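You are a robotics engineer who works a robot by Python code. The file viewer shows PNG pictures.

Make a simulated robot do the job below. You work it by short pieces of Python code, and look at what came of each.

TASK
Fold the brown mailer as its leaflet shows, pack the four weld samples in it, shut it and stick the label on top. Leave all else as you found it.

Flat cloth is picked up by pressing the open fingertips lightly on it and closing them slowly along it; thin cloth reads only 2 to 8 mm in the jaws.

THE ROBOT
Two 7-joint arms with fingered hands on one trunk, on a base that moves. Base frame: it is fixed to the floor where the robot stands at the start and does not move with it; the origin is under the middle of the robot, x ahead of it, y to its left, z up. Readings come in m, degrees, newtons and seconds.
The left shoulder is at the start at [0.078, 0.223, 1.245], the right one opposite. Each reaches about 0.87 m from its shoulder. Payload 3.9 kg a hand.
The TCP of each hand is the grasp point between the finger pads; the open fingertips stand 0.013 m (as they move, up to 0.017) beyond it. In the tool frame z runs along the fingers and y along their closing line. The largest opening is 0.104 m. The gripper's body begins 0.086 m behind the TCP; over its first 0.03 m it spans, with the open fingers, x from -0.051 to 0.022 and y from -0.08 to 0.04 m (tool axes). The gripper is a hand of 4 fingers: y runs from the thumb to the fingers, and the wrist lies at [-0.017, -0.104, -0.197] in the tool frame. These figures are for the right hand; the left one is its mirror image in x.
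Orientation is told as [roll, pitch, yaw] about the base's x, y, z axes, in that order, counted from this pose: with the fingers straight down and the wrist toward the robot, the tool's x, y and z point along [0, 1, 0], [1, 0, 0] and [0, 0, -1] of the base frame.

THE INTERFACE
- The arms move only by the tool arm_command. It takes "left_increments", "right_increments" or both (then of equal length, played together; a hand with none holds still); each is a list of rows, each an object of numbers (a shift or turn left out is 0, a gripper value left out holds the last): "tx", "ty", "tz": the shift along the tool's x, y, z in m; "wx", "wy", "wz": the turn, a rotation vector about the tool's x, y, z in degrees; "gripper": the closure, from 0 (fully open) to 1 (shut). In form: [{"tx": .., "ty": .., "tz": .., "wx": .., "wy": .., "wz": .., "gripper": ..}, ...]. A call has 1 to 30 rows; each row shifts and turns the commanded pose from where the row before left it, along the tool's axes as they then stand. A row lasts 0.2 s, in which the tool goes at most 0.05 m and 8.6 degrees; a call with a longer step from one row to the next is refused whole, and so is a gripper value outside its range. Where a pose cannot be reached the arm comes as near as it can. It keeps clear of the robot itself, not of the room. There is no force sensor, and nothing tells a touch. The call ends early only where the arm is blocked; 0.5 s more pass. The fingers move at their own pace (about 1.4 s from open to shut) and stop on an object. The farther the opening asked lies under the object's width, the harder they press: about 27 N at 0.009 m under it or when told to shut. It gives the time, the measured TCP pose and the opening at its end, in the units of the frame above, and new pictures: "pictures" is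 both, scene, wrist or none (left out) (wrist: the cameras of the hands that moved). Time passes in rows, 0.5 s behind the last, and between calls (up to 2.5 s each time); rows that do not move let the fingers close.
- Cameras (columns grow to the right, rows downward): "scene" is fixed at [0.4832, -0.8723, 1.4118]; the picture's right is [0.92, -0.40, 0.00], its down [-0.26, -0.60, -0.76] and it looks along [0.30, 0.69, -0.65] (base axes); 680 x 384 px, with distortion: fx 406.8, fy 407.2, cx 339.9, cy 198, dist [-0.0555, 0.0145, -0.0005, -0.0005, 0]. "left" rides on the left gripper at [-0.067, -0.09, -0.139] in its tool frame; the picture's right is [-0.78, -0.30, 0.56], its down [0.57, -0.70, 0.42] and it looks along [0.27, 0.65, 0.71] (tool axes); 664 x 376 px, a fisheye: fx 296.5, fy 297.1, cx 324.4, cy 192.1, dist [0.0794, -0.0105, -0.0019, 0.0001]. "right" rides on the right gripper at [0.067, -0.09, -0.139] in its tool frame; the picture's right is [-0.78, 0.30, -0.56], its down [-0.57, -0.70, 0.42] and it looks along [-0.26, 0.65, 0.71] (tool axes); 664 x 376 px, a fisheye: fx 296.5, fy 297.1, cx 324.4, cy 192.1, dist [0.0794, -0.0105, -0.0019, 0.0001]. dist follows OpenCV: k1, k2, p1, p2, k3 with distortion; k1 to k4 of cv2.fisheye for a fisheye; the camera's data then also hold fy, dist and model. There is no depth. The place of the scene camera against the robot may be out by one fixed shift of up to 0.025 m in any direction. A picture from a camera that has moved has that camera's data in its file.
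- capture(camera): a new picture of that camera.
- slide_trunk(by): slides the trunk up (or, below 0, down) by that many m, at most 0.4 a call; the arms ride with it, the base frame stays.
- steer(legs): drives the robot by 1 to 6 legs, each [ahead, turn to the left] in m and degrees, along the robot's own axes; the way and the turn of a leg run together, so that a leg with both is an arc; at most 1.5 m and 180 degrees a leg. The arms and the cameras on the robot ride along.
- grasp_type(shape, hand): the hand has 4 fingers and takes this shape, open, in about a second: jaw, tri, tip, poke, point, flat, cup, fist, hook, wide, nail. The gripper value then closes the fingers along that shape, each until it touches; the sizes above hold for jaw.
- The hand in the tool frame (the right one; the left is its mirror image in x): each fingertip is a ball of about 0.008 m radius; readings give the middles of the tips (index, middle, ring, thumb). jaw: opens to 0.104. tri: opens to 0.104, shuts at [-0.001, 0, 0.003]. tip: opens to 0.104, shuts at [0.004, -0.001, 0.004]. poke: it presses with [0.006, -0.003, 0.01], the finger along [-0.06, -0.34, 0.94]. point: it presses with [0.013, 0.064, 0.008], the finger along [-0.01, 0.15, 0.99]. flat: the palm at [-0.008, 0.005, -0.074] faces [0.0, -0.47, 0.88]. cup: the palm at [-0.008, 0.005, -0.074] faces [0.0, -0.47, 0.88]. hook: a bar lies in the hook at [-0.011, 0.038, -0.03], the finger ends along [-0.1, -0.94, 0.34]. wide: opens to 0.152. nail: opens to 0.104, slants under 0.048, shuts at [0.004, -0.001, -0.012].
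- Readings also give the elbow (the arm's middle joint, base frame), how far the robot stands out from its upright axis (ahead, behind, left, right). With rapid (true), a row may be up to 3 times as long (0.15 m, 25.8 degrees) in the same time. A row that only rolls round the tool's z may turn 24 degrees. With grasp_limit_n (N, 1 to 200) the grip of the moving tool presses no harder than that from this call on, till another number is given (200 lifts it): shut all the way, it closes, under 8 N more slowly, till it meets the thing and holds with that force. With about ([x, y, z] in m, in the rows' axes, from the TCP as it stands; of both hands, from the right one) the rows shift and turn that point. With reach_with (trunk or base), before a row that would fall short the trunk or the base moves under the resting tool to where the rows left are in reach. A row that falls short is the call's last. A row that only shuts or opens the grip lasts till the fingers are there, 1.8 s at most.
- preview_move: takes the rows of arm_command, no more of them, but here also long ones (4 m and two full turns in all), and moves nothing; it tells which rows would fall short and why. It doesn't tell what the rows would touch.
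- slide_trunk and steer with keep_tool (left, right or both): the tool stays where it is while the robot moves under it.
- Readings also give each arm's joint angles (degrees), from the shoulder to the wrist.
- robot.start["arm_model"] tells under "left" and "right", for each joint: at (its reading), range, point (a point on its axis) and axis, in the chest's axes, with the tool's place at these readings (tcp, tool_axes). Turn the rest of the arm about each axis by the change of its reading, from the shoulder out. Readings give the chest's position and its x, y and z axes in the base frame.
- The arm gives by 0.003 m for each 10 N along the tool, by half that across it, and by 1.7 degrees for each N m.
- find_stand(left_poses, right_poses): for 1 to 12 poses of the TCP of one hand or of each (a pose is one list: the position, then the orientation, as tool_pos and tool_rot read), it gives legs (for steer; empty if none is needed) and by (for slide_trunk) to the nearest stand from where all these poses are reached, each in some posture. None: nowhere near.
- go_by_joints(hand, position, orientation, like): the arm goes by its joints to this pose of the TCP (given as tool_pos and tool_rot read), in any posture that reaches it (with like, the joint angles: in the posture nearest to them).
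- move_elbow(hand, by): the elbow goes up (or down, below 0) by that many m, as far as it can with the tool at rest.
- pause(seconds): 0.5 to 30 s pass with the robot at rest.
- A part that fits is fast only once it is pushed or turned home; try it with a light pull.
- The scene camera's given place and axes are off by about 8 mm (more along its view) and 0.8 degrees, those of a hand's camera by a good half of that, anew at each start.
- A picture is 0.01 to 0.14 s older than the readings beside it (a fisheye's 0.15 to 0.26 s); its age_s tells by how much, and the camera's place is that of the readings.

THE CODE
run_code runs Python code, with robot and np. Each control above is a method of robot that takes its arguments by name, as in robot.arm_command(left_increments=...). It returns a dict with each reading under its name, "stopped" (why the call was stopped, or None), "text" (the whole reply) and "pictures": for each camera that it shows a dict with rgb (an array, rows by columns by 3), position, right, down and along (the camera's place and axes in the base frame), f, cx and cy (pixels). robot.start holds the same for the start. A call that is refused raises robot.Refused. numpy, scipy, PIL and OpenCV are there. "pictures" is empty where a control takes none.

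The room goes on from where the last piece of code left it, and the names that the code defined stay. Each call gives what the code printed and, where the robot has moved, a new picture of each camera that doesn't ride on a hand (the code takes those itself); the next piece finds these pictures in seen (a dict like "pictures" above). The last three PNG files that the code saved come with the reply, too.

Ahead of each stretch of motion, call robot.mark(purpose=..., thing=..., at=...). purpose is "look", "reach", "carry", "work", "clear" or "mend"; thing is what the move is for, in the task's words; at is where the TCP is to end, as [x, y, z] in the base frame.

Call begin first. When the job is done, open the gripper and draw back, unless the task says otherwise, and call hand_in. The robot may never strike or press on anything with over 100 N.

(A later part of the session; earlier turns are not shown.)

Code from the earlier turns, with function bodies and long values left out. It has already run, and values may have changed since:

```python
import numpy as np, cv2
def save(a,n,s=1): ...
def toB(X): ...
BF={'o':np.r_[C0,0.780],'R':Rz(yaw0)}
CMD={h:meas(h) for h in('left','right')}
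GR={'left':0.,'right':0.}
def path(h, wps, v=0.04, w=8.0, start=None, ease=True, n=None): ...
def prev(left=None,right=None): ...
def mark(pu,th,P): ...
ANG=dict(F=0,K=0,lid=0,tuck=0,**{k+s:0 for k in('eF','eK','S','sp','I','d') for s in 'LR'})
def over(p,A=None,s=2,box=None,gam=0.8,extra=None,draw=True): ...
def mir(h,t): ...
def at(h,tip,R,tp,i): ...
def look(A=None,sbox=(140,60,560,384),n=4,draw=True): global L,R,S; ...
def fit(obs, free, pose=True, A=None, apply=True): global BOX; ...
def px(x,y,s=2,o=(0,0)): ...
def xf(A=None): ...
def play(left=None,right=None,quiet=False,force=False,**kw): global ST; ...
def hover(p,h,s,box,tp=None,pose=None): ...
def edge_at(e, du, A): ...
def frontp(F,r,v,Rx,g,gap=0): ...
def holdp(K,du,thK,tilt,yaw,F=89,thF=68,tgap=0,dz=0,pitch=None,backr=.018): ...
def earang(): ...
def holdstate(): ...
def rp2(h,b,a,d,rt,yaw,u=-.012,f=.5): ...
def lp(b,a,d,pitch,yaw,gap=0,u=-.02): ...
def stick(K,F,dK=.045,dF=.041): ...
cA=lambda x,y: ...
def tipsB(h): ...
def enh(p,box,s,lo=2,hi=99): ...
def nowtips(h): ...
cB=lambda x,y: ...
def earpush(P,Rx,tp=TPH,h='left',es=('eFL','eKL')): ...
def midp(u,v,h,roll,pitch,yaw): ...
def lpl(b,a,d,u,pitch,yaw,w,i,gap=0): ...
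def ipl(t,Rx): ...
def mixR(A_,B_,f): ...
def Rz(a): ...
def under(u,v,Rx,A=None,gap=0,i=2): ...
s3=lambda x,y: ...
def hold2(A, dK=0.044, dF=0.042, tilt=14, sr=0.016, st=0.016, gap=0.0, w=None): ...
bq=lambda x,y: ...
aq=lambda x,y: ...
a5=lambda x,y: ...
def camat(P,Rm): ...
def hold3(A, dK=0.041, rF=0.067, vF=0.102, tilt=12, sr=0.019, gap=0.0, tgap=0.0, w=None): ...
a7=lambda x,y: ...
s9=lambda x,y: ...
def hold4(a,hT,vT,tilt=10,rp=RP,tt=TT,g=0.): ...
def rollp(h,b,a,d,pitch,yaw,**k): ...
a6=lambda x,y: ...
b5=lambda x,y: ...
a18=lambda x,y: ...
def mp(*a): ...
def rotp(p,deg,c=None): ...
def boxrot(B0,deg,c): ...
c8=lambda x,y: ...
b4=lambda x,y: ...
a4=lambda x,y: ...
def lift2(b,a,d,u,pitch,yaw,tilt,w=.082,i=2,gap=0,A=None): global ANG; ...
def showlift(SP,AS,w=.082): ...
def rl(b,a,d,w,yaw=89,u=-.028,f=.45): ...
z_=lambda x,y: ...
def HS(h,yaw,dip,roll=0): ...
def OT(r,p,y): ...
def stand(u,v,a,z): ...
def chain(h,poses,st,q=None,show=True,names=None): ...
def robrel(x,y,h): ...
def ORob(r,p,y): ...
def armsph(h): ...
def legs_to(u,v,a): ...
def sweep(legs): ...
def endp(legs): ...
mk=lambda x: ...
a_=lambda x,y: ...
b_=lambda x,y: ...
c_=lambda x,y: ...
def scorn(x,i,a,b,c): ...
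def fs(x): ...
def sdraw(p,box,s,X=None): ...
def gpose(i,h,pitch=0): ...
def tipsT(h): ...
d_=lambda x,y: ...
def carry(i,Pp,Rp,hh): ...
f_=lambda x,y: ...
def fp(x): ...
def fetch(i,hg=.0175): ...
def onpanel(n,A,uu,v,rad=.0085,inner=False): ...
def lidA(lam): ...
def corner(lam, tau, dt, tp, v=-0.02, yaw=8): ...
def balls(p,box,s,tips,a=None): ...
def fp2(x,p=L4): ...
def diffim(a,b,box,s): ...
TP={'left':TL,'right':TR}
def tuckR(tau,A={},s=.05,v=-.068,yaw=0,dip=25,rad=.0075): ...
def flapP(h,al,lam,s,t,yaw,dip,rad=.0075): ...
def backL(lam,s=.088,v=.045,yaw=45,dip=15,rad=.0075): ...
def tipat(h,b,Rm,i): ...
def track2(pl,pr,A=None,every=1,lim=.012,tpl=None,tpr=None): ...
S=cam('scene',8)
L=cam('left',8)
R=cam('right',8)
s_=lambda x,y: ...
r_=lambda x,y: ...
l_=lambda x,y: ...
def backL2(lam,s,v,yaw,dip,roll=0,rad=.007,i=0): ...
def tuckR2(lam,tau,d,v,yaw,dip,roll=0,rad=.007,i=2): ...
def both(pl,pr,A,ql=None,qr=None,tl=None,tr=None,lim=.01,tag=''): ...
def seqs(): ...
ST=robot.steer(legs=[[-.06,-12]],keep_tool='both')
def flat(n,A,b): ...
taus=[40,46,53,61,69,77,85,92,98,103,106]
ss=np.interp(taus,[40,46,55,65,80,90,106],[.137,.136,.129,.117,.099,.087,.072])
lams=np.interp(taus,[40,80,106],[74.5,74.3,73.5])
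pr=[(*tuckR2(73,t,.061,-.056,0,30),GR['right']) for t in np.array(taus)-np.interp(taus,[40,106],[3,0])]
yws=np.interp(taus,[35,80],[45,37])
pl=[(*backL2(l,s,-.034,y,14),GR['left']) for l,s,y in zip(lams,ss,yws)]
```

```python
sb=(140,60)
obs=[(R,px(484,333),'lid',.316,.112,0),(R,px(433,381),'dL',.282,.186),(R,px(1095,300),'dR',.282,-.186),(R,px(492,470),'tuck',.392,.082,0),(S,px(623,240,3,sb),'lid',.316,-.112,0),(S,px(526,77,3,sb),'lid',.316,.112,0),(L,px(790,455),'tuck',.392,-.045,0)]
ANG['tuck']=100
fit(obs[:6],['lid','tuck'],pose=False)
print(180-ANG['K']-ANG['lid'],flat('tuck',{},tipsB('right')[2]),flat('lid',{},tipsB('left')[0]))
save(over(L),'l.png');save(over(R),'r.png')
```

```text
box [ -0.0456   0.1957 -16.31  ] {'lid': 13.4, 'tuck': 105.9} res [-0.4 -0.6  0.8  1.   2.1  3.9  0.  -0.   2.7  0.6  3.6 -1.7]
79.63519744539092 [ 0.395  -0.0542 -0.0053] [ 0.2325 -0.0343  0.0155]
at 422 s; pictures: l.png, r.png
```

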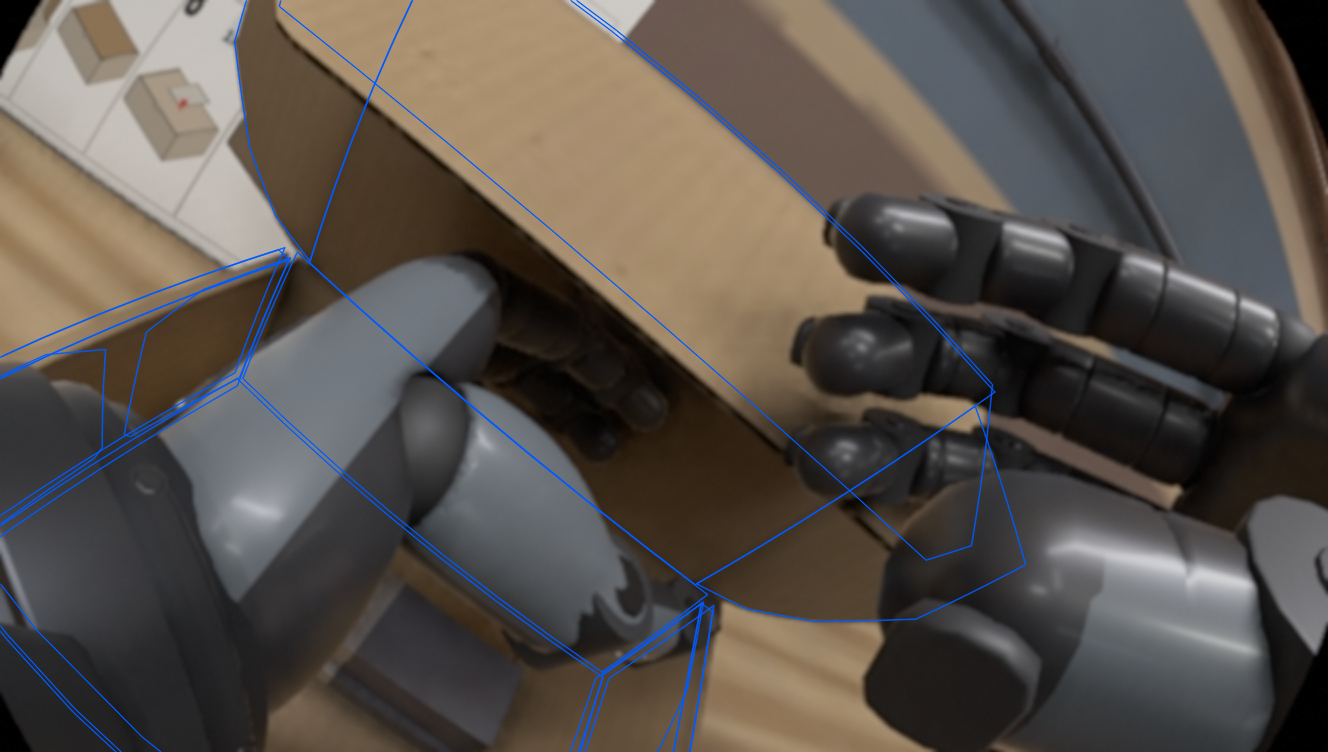

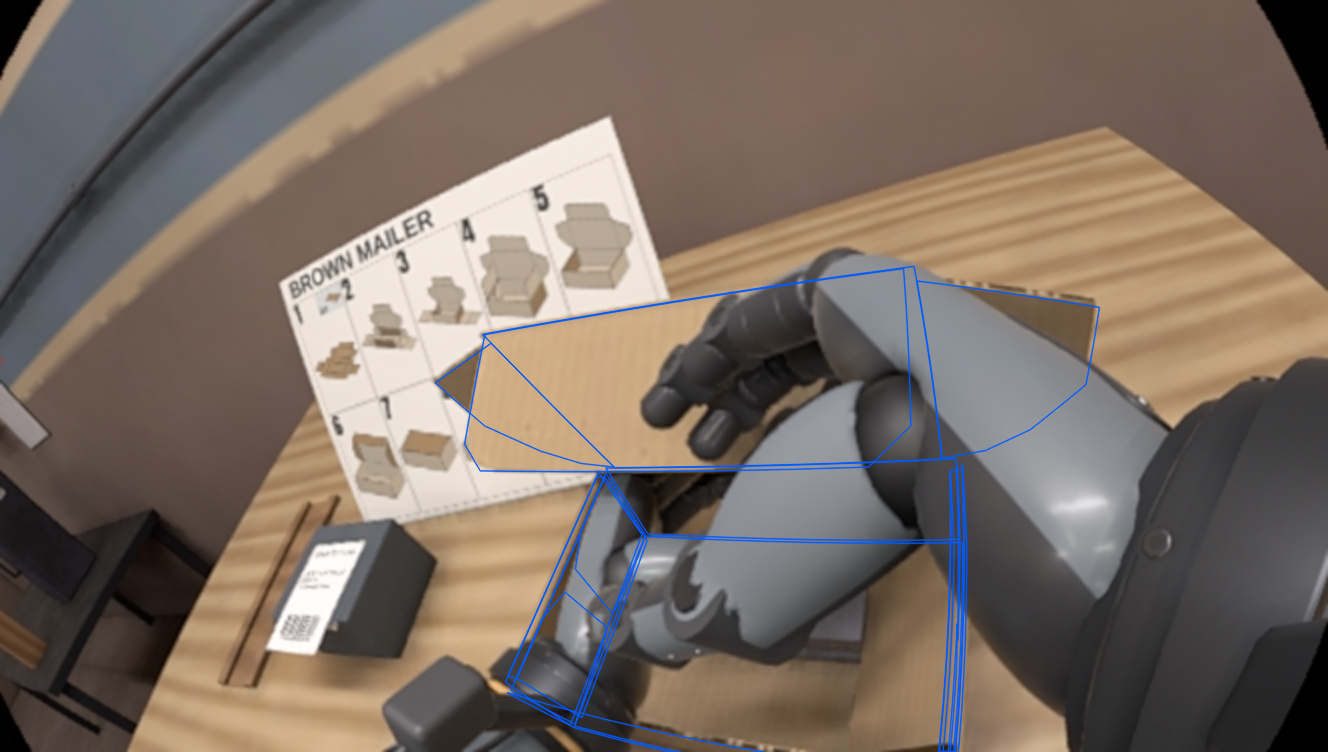

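```python
ANG['lid']=14;ANG['tuck']=58;ANG['dL']=ANG['dR']=0
def flap2(h,al,lam,s,t,yaw,dip,roll=0,i=0,rad=.007,tp=None):
    n,sg=('dL',1) if h=='left' else('dR',-1);tp=TP[h] if tp is None else tp
    return at(h,onpanel(n,{'lid':lidA(lam),n:al},.162+s,sg*(.111+t),rad),HS(h,yaw,dip,roll),tp,i)
def ftips(h,p,al,lam,tp=None):
    n,sg=('dL',1) if h=='left' else('dR',-1);tp=TP[h] if tp is None else tp;o=[]
    for i in range(4):
        f=flat(n,{'lid':lidA(lam),n:al},toB(p[0]+p[1]@mir(h,tp[i])));o.append([round((f[0]-.162)*1000),round((sg*f[1]-.111)*1000),round(-f[2]*1000)])
    return o
print(TP['left'],TP['right'])
for roll in(-10,0,10):
    p=flap2('right',0,78,.108,.06,0,15,roll);print(roll,ftips('right',p,0,78),np.round(p[1].T@BF['R'],2)[1])
```

```text
[[ 0.0096  0.0348  0.0032]
 [-0.0108  0.0353  0.0041]
 [-0.0329  0.0348  0.0003]
 [-0.0007 -0.0356  0.0029]] [[ 0.0099  0.0348  0.0039]
 [-0.0109  0.036   0.0031]
 [-0.0334  0.0359  0.    ]
 [ 0.0002 -0.0369  0.0029]]
-10 [[108, 60, 6], [89, 66, 0], [70, 75, -8], [126, 60, -64]] [ 0.98 -0.04 -0.17]
0 [[108, 60, 6], [88, 66, 4], [68, 75, -1], [114, 63, -66]] [ 1. -0.  0.]
10 [[108, 60, 6], [88, 66, 7], [67, 75, 7], [102, 67, -65]] [0.98 0.04 0.17]
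at 422 s; pictures: none, as the robot has not moved
```

```python
f0=flap2('right',0,78,.108,.06,0,15,12,rad=.014)
pr=path('right',[tipat('right',(-.014,-.075,.245),HS('right',0,28,2),2),tipat('right',(.005,-.125,.268),HS('right',0,25,5),2),tipat('right',(.062,-.178,.235),HS('right',0,20,9),2),tipat('right',(.088,-.182,.205),HS('right',0,16,12),0),f0],v=.032,w=5)
b1=backL2(77,.11,-.052,36,14)
pl0=path('left',[backL2(75,.095,-.043,36,14),b1],v=.012)
pl=[(*CMD['left'],GR['left'])]*3+pl0
As=[{'lid':lidA(79),'tuck':t} for t in(100,80,60,58)]
track2(pl,pr,As)
```

```text
0 LR21  | l [0.059, -0.034, 0.151] q4 82 m25 lid:6(#7) | r [-0.017, -0.036, 0.257] q4 119 m24 tuck:4(#33)
1 LR39  | l [0.059, -0.034, 0.151] q4 82 m21 lid:6(#7) | r [-0.015, -0.051, 0.281] q4 121 m22 tuck:1(#33)
2 LR67  | l [0.059, -0.034, 0.151] q4 82 m19 lid:6(#7) | r [-0.008, -0.075, 0.297] q4 120 m23 tuck:-6(#33)
3 LR94  | l [0.057, -0.036, 0.156] q4 84 m18 lid:6(#7) | r [0.001, -0.102, 0.305] q4 118 m25 tuck:11(#33)
4 LR112  | l [0.055, -0.04, 0.166] q4 86 m19 lid:6(#7) | r [0.015, -0.125, 0.301] q4 113 m30 
5 LR110  | l [0.054, -0.044, 0.176] q4 87 m19 lid:5(#7) | r [0.036, -0.145, 0.289] q4 106 m37 
6 LR97  | l [0.054, -0.05, 0.185] q4 88 m19 lid:4(#7) | r [0.055, -0.159, 0.274] q4 98 m45 
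7 LR86  | l [0.054, -0.053, 0.19] q4 89 m19 lid:3(#7) | r [0.071, -0.171, 0.253] q4 90 m53 dR:11(#33)
8 LR86  | r [0.085, -0.179, 0.225] q4 80 m57 
9 LR86  | r [0.088, -0.181, 0.202] q4 74 m52 
10 LR74  | r [0.08, -0.171, 0.193] q4 76 m49 dR:6(#7)
at 422 s; pictures: none, as the robot has not moved
```

```python
mark('reach','right dust flap of the lid',f0[0])
play(pl,pr)
print(ST['left_fingertips'],ST['right_fingertips'])
look({'lid':lidA(79),'tuck':58})
```

```text
left B [ 0.0211 -0.0682  0.1814] err mm [-1.2 -0.1 -0.2] deg 0.3 w 0.0537 q [16.6, 13.3, -39.9, 89.1, -41.3, -29.9, 145.7]
right B [ 0.0458 -0.1768  0.1776] err mm [-0.7  2.4 -0.5] deg 0.2 w 0.0577 q [25.2, 34.3, -11.5, 76.8, 114.0, -45.2, -4.3]
[[-0.0104, 0.0342, 0.0048], [0.0109, 0.0352, 0.0037], [0.0329, 0.0348, 0.0003], [0.0007, -0.0356, 0.0029]] [[0.0106, 0.0365, 0.0037], [-0.0108, 0.0359, 0.0041], [-0.0324, 0.0365, 0.0001], [0.0002, -0.0369, 0.0029]]
at 424 s; pictures: scene, l.png, r.png, s.png
```

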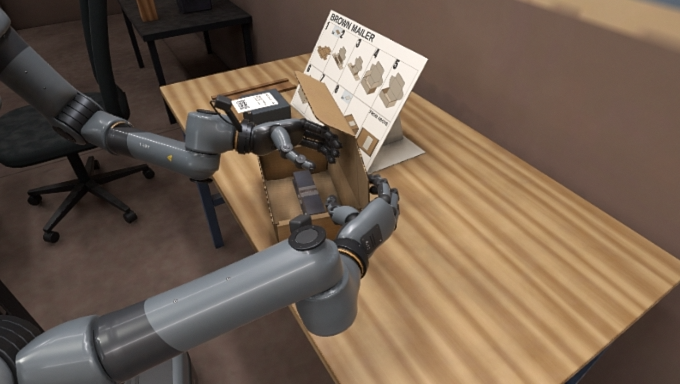

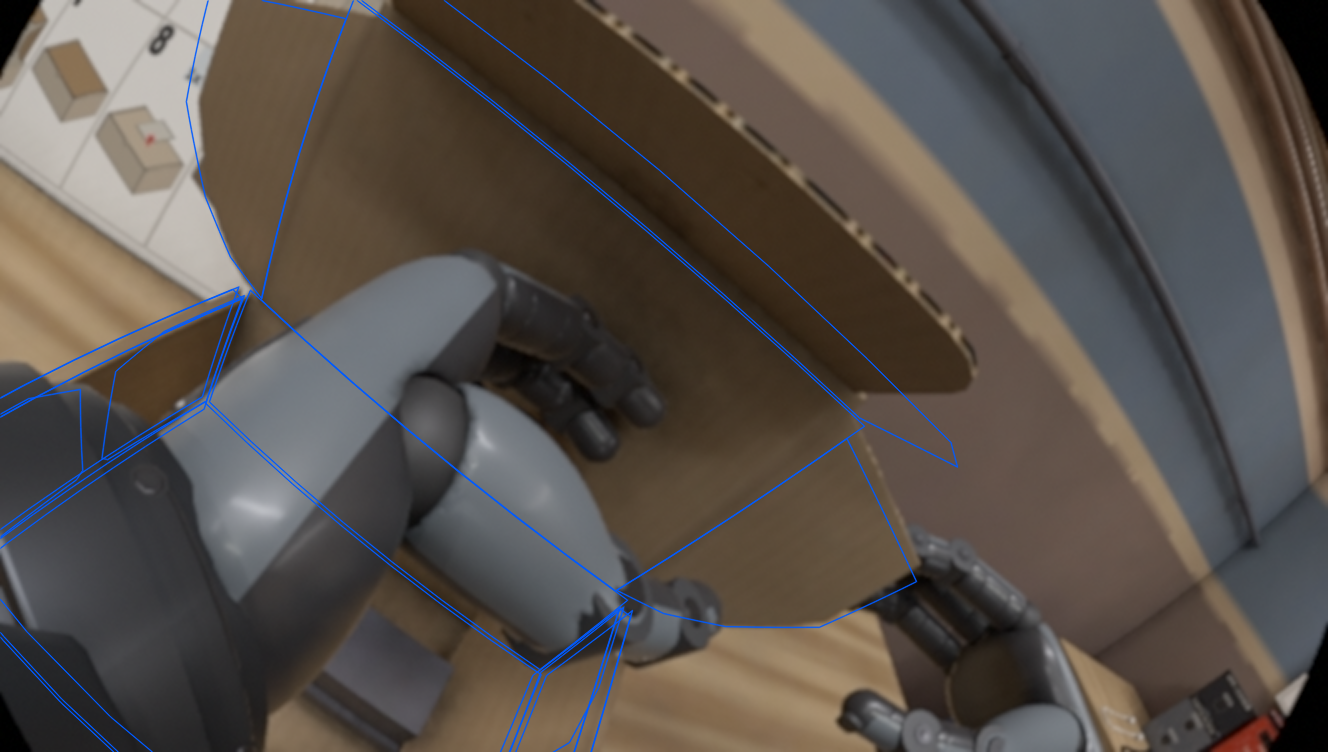

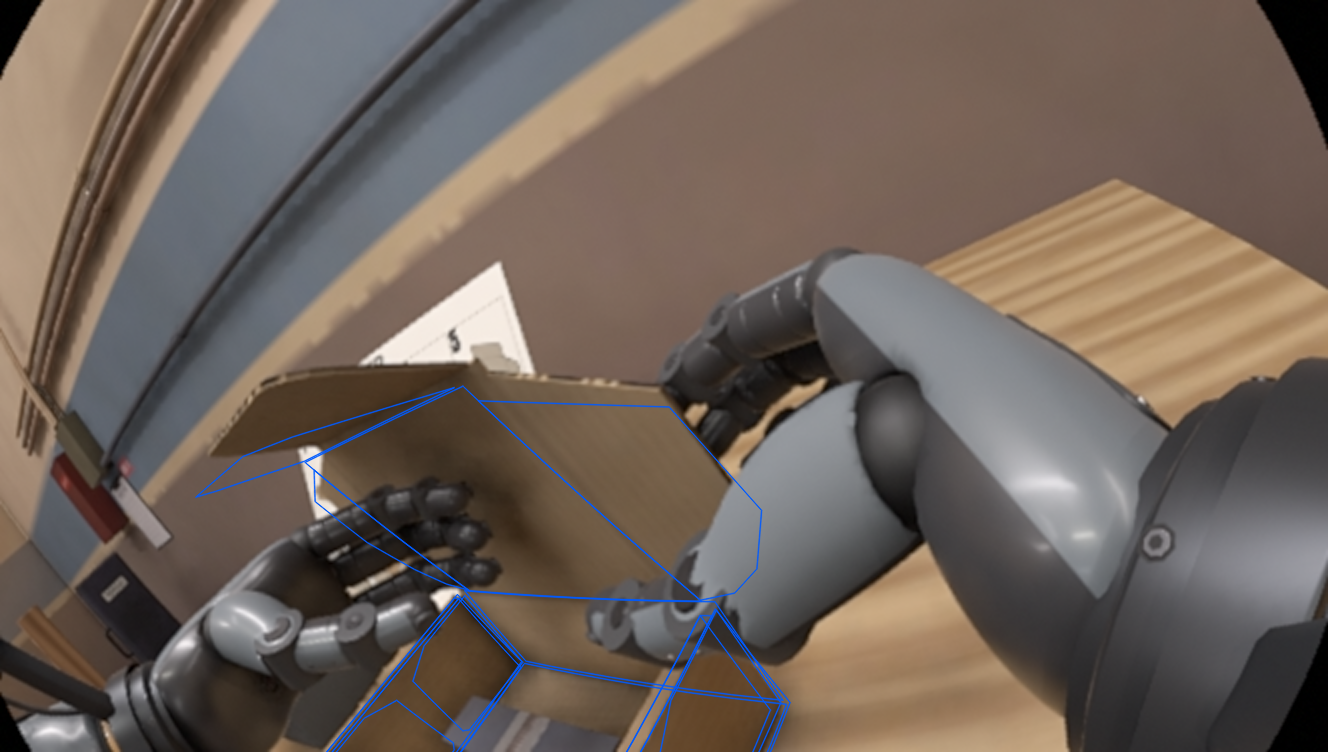

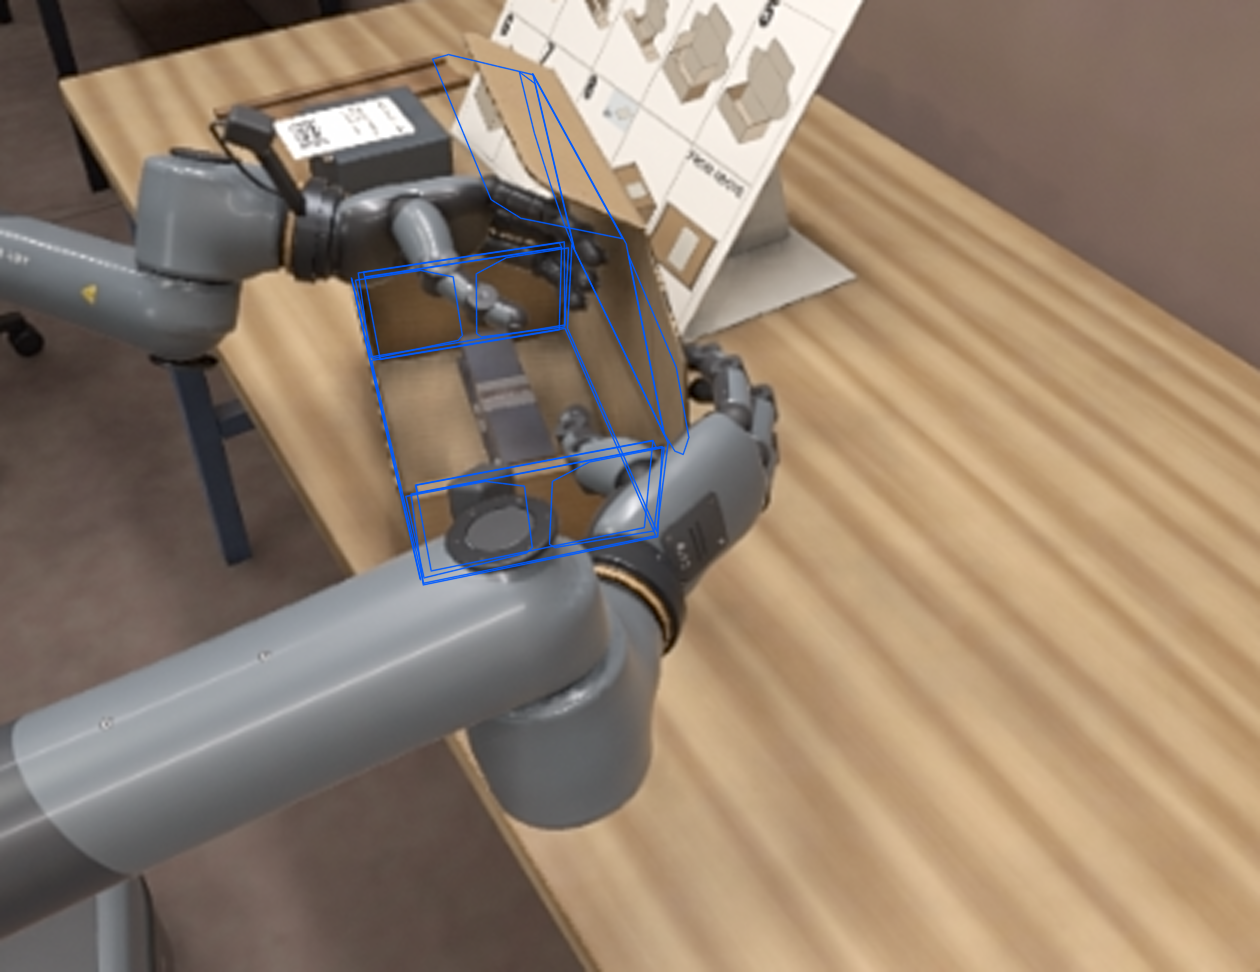

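```python
obs=[(L,px(866,397),'lid',.316,-.112),(L,px(921,566),'dR',.282,-.186),(L,px(197,100),'dL',.228,.186),(L,px(975,355),'tuck',.391,-.09),(R,px(480,360),'lid',.316,-.112),(R,px(662,388),'dR',.282,-.186),(R,px(209,455),'tuck',.388,.098),
(S,px(645,226,3,sb),'lid',.316,-.112,0),(S,px(548,65,3,sb),'lid',.316,.112,0),(S,px(465,36,3,sb),'tuck',.388,.098,0)]
fit(obs,['lid','tuck','dR','K'],pose=False)
print(180-ANG['K']-ANG['lid'],flat('dR',{},tipsB('right')[0]),flat('lid',{},tipsB('left')[0]))
save(over(L),'l.png');save(over(R),'r.png')
```

```text
box [ -0.0456   0.1957 -16.31  ] {'lid': 3.9, 'tuck': 53.6, 'dR': 2.6, 'K': 90.4} res [-1.1  3.9 -2.2  2.3 -3.2 -0.5 -3.  -1.6  0.3  1.   5.8  2.2  0.6  0.5  1.8  3.3  1.5  0.8  0.  -2.1]
85.7228468760145 [ 0.2713 -0.1683 -0.0071] [ 0.2694 -0.0537  0.022 ]
at 424 s; pictures: l.png, r.png
```

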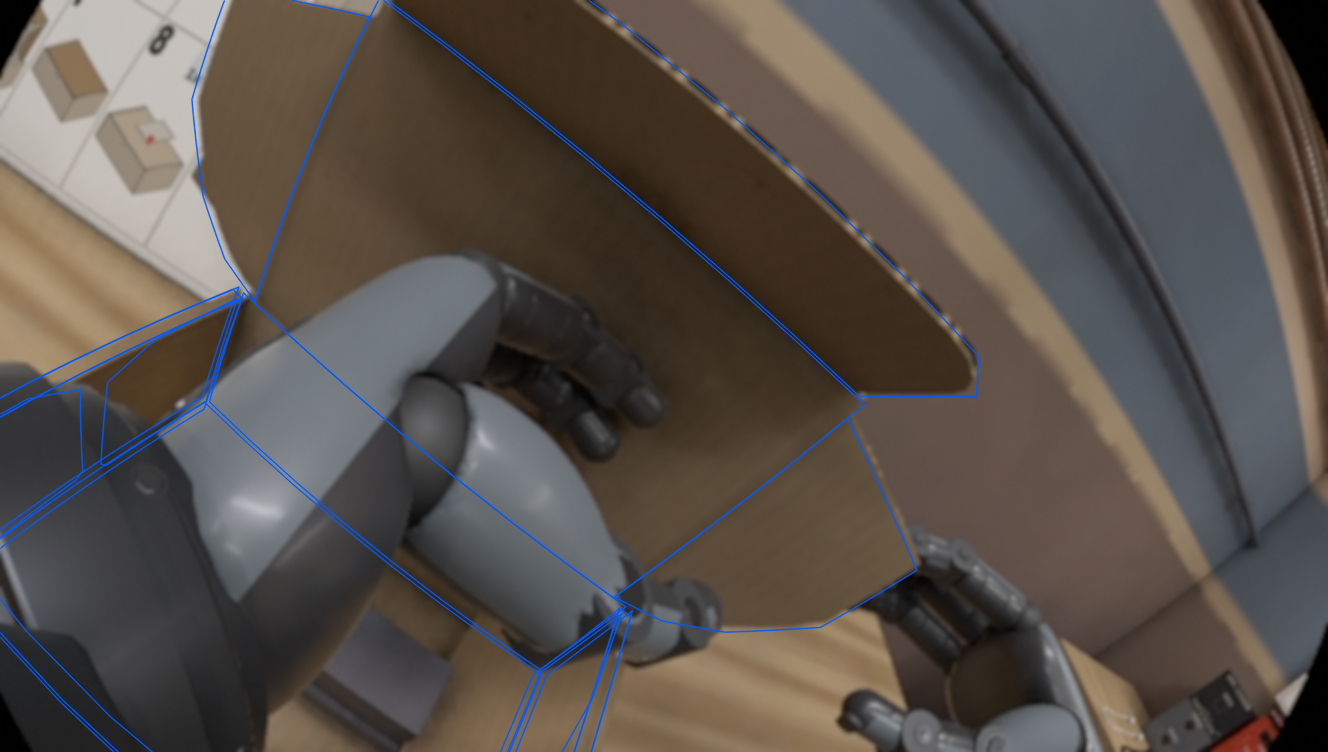

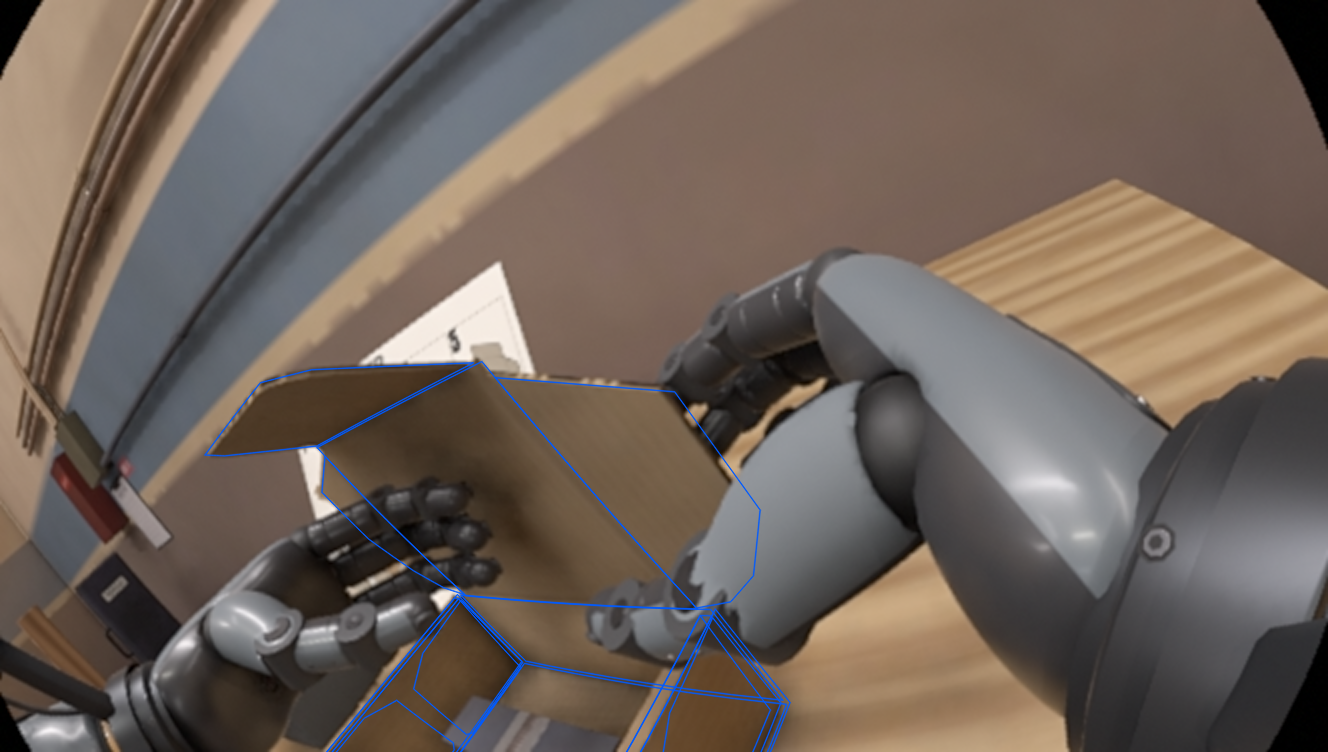

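```python
ANG['K']=88;ANG['lid']=13
ws=[flap2('right',al,78,.108,t,y,d,r) for al,t,y,d,r in((2,.06,0,15,12),(18,.06,-2,17,12),(35,.059,-4,20,12),(52,.057,-6,23,11))]
pr=path('right',ws,v=.013,w=4)
for w_,al in zip(ws,(2,18,35,52)): print(ftips('right',w_,al,78))
mark('work','right dust flap of the lid',pr[-1][0])
play(None,pr)
print(ST['left_fingertips'],ST['right_fingertips'])
look({'lid':lidA(79),'dR':48})
```

```text
[[108, 60, 6], [88, 66, 8], [67, 75, 9], [99, 70, -65]]
[[108, 60, 7], [88, 66, 10], [68, 74, 13], [100, 92, -58]]
[[108, 59, 7], [89, 64, 12], [68, 71, 19], [100, 111, -43]]
[[108, 57, 7], [89, 60, 14], [69, 66, 24], [101, 123, -23]]
left B [ 0.0216 -0.0684  0.1817] err mm [-0.7 -0.3  0.1] deg 0.3 w 0.053 q [16.5, 13.2, -39.9, 89.0, -41.5, -29.8, 145.8]
right B [-0.0075 -0.1693  0.1694] err mm [ 0.9 -2.4  1. ] deg 0.6 w 0.0588 q [19.7, 41.8, -16.0, 90.1, 109.8, -44.2, 1.8]
[[-0.0095, 0.034, 0.0038], [0.0109, 0.0352, 0.0037], [0.0329, 0.0348, 0.0003], [0.0007, -0.0356, 0.0029]] [[0.0102, 0.0374, 0.0042], [-0.0108, 0.0359, 0.0041], [-0.0324, 0.0365, 0.0001], [0.0002, -0.0369, 0.0029]]
at 426 s; pictures: scene, l.png, r.png, s.png
```

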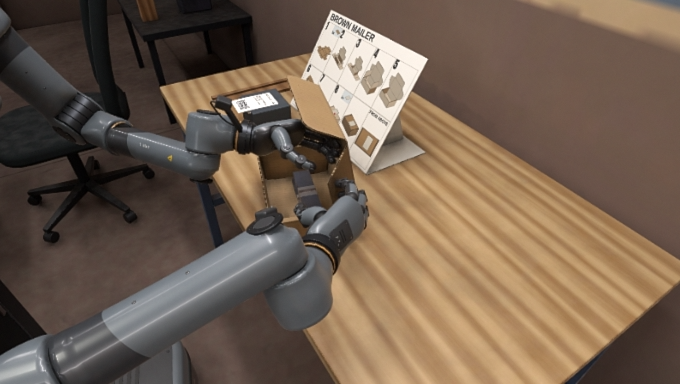

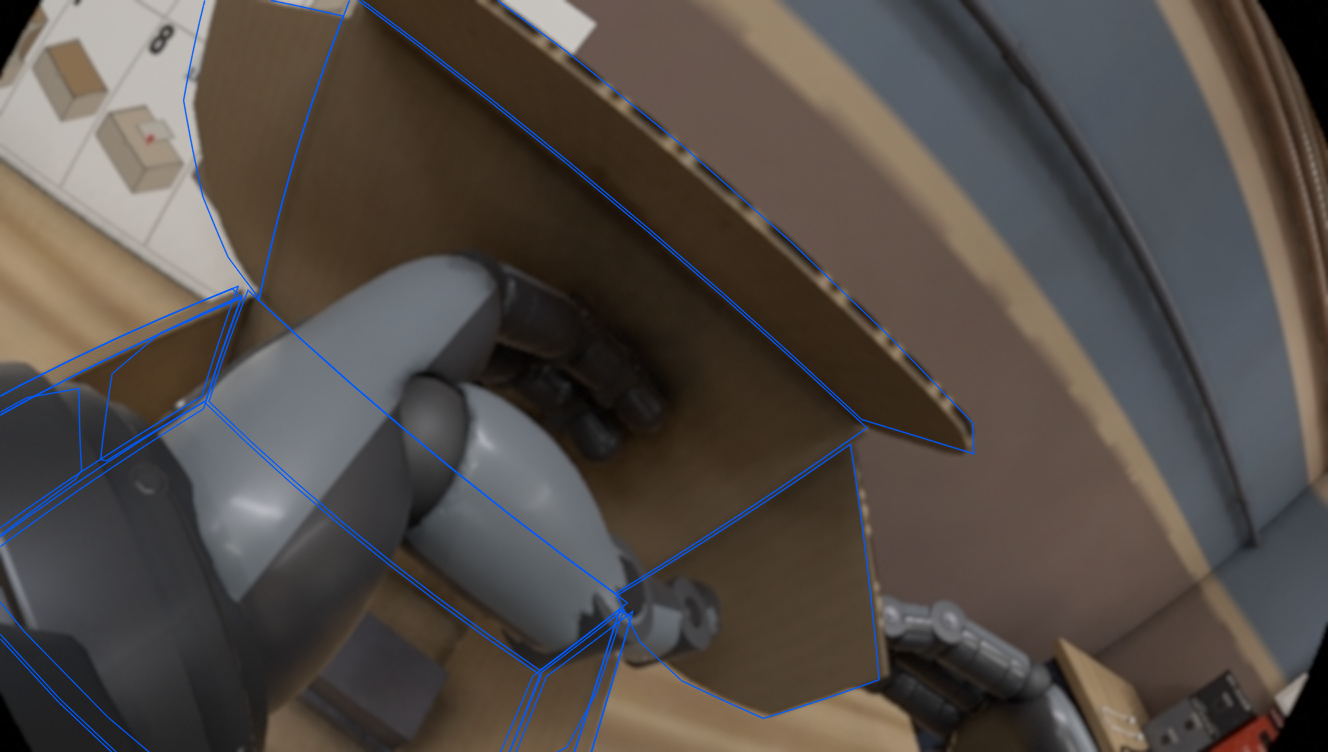

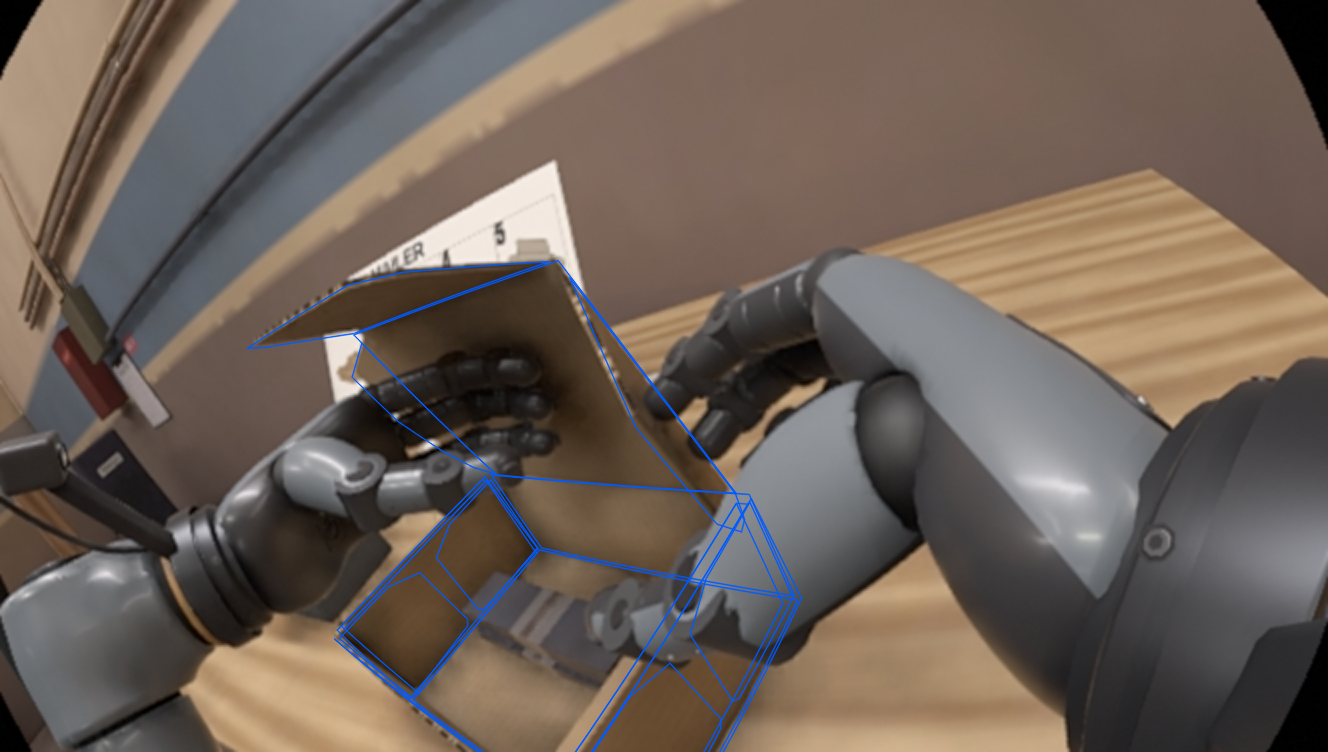

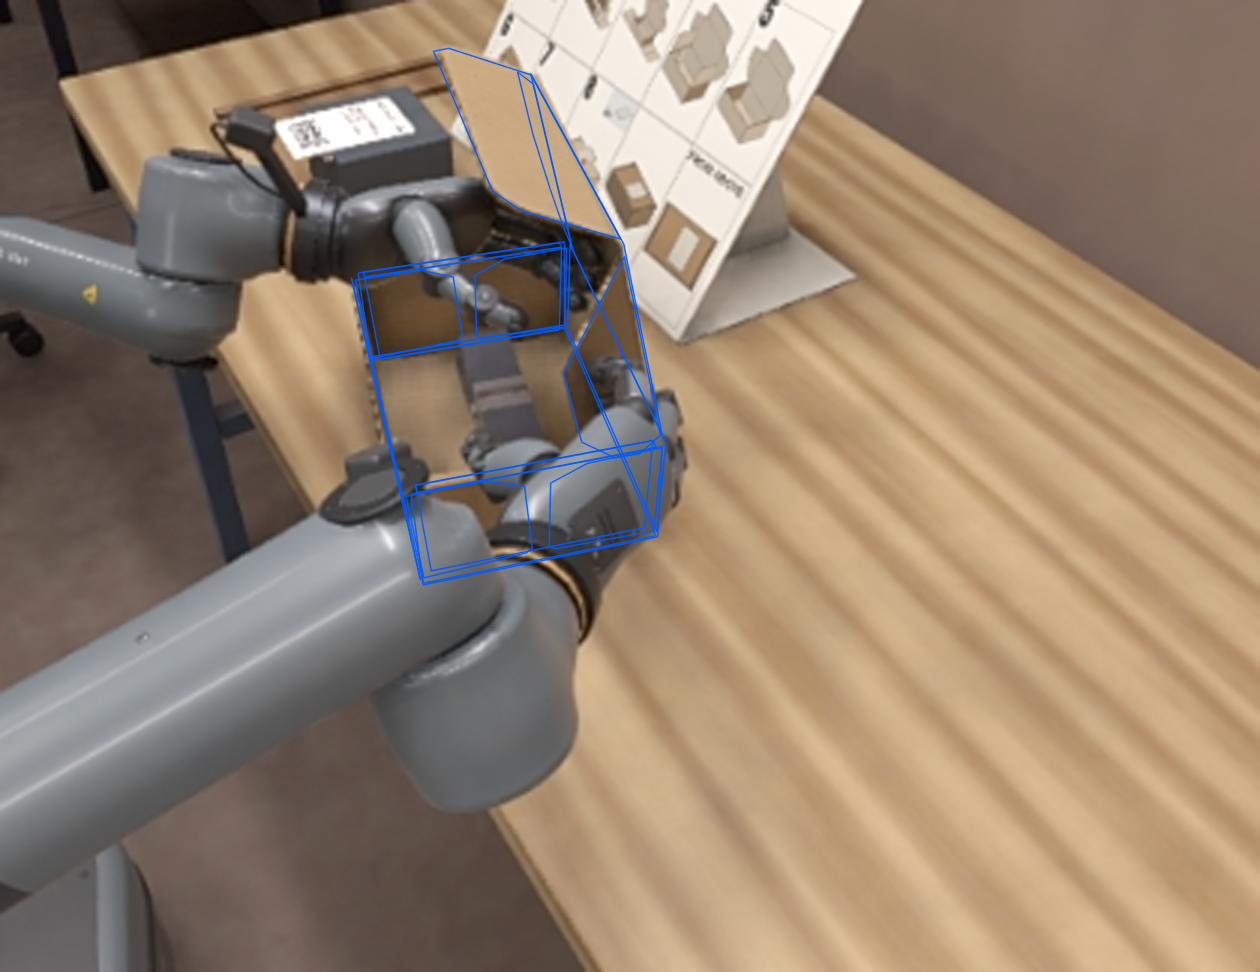

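```python
ANG['dR']=50
fL=lambda al,lam,s,t,y,d,r,rad=.007: flap2('left',al,lam,s,t,y,d,r,rad=rad)
fR=lambda al,lam,s,t,y,d,r,rad=.007: flap2('right',al,lam,s,t,y,d,r,rad=rad)
g0=fL(0,80,.098,.066,0,22,12,rad=.02)
pl=path('left',[tipat('left',(.032,.0,.187),HS('left',32,16,2),0),tipat('left',(.025,.13,.185),HS('left',16,20,7),0),tipat('left',(.04,.207,.183),HS('left',6,22,10),0),tipat('left',(.078,.208,.182),HS('left',1,22,12),0),g0],v=.036,w=5)
pr=path('right',[fR(62,78,.108,.056,-7,25,10),fR(72,78,.108,.054,-8,27,9)],v=.007)
track2(pl,pr,{'dR':70})
print(ftips('left',g0,0,80))
prev(pl,pr);
```

```text
0 LR67  | l [0.047, -0.038, 0.189] q4 92 m32 lid:9(#7) | r [0.022, -0.151, 0.181] q4 91 m52 
1 LR95  | l [0.035, -0.01, 0.187] q4 98 m36  | r [0.018, -0.146, 0.181] q4 92 m51 dR:7(#7)
2 LR123  | l [0.028, 0.02, 0.186] q4 102 m41  | r [0.016, -0.14, 0.18] q4 94 m49 dR:0(#7)
3 LR155  | l [0.025, 0.05, 0.186] q4 104 m39  | r [0.015, -0.136, 0.18] q4 94 m49 dR:-3(#7)
4 LR190  | l [0.024, 0.081, 0.186] q4 104 m39 
5 LR224  | l [0.025, 0.111, 0.185] q4 103 m40 
6 LR260  | l [0.026, 0.142, 0.185] q4 99 m44 
7 LR300  | l [0.027, 0.18, 0.184] q4 93 m50 
8 LR326  | l [0.037, 0.205, 0.183] q4 84 m59 
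9 LR333  | l [0.067, 0.209, 0.182] q4 68 m56 
10 LR323  | l [0.082, 0.196, 0.183] q4 59 m54 dL:11(#7)
11 LR305  | l [0.089, 0.176, 0.185] q4 60 m54 
[[98, 66, 20], [79, 73, 21], [60, 84, 22], [87, 76, -50]]
12 rows: every row is in reach
left fingertips at the last pose, as now bent (base frame): [[0.798, -0.066, 0.965], [0.804, -0.059, 0.946], [0.81, -0.048, 0.927], [0.734, -0.047, 0.943]]
right fingertips at the last pose, as now bent (base frame): [[0.689, -0.368, 0.96], [0.692, -0.378, 0.942], [0.695, -0.391, 0.924], [0.618, -0.38, 0.942]]
at 426 s; pictures: scene
```

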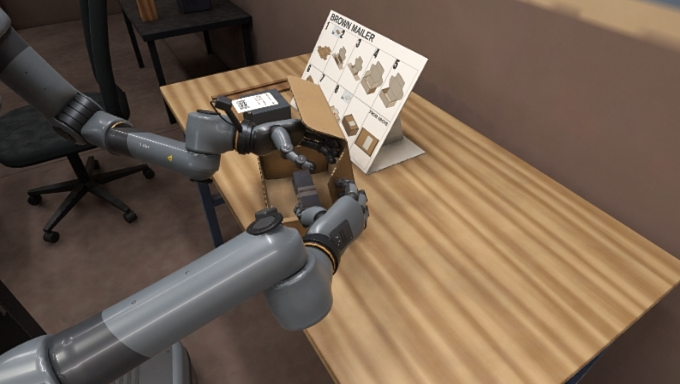

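```python
mark('reach','left dust flap of the lid',g0[0])
play(pl,pr)
print(ST['left_fingertips'],ST['right_fingertips'])
look({'lid':lidA(79),'dR':68})
```

```text
left B [0.0585 0.187  0.171 ] err mm [2.  0.8 0.3] deg 0.3 w 0.0535 q [37.1, 46.7, -46.1, 49.4, -17.4, 50.0, 136.7]
right B [-0.0176 -0.154   0.1682] err mm [-0.1 -2.4 -0. ] deg 0.6 w 0.058 q [20.2, 44.7, -20.2, 94.9, 104.3, -41.6, 8.3]
[[-0.0102, 0.0352, 0.0037], [0.0109, 0.0352, 0.0037], [0.0329, 0.0348, 0.0003], [0.0007, -0.0356, 0.0029]] [[0.0102, 0.0374, 0.0042], [-0.0108, 0.0359, 0.0041], [-0.0324, 0.0365, 0.0001], [0.0002, -0.0369, 0.0029]]
at 429 s; pictures: scene, l.png, r.png, s.png
```

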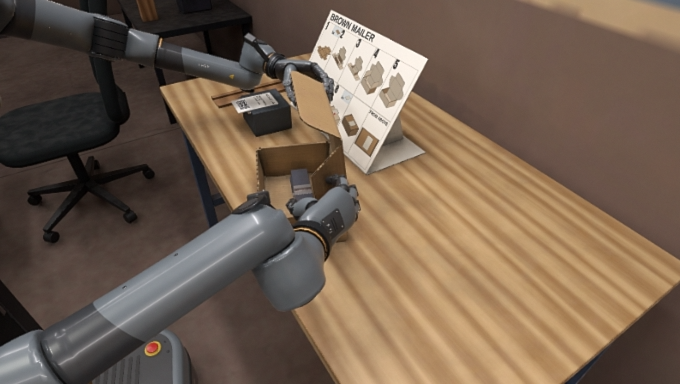

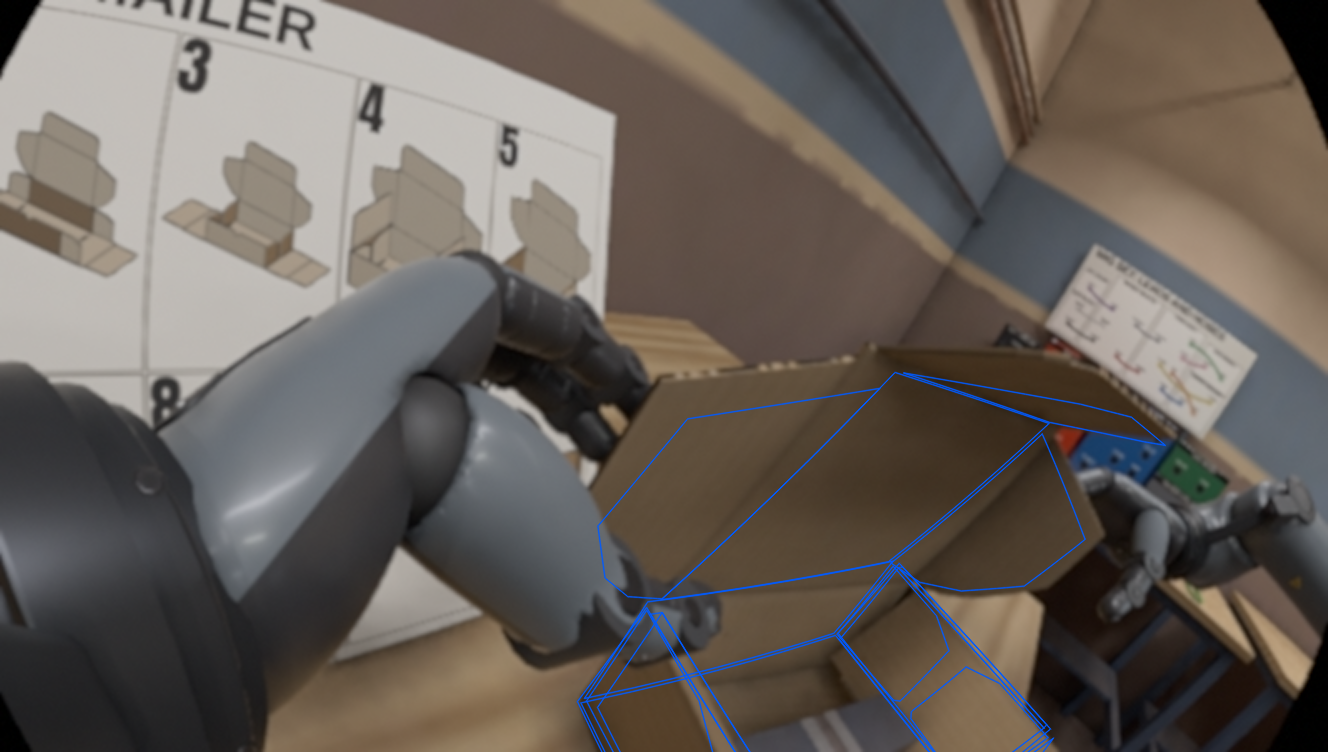

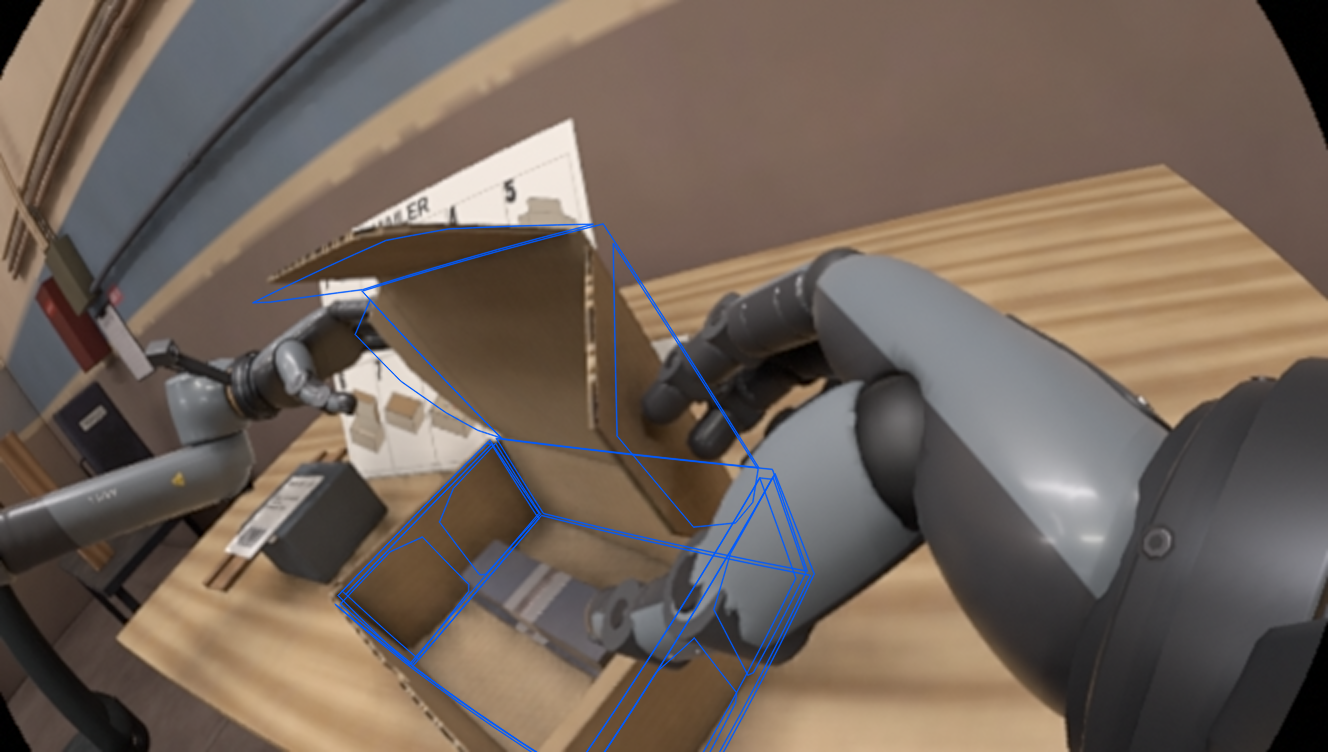

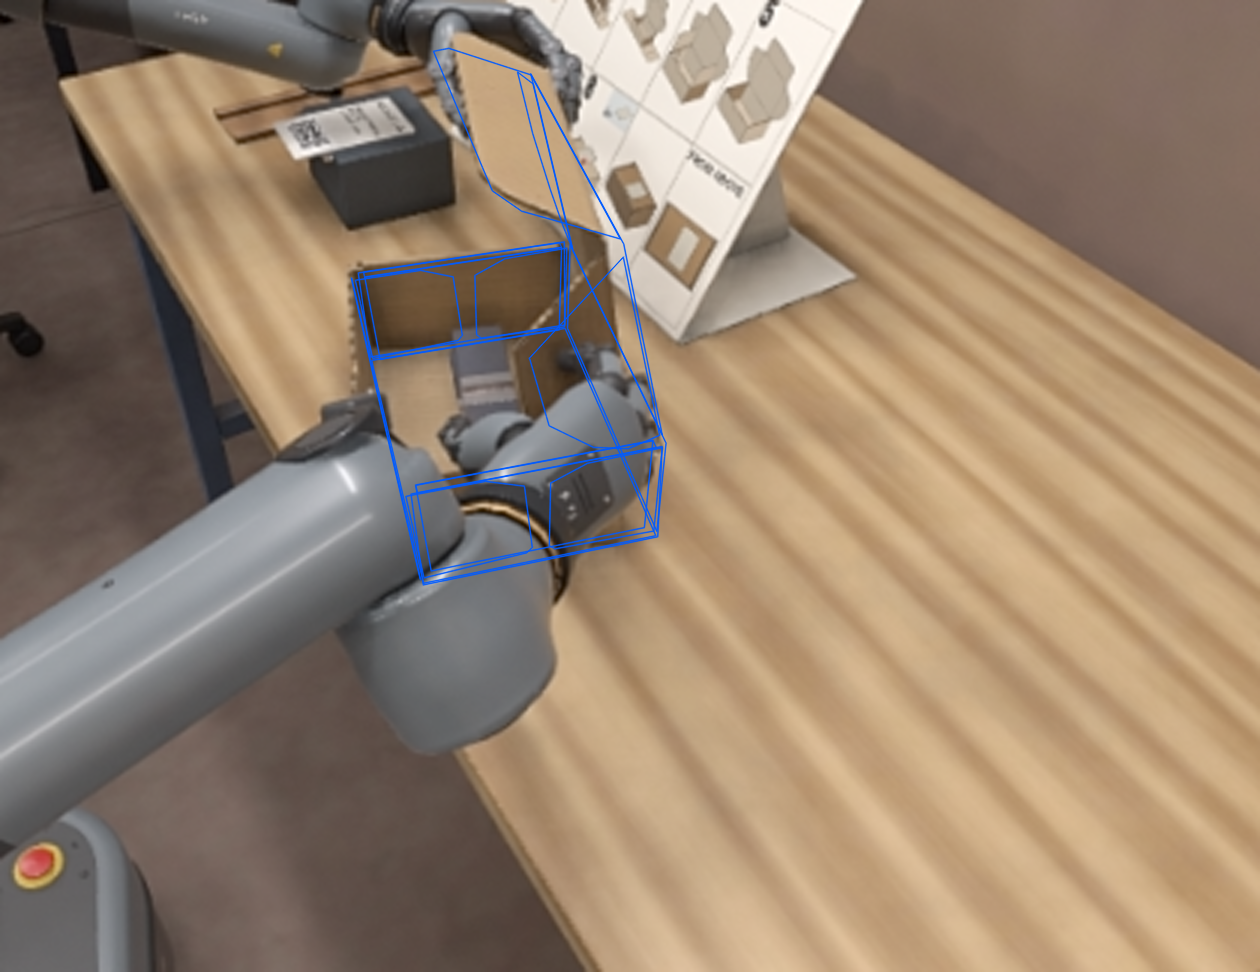

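```python
save(enh(L,(290,150,610,376),4),'a.png');save(enh(R,(120,90,420,376),4),'b.png');save(enh(S,(240,60,390,270),5),'c.png')
```

```text
at 429 s; pictures: a.png, b.png, c.png
```

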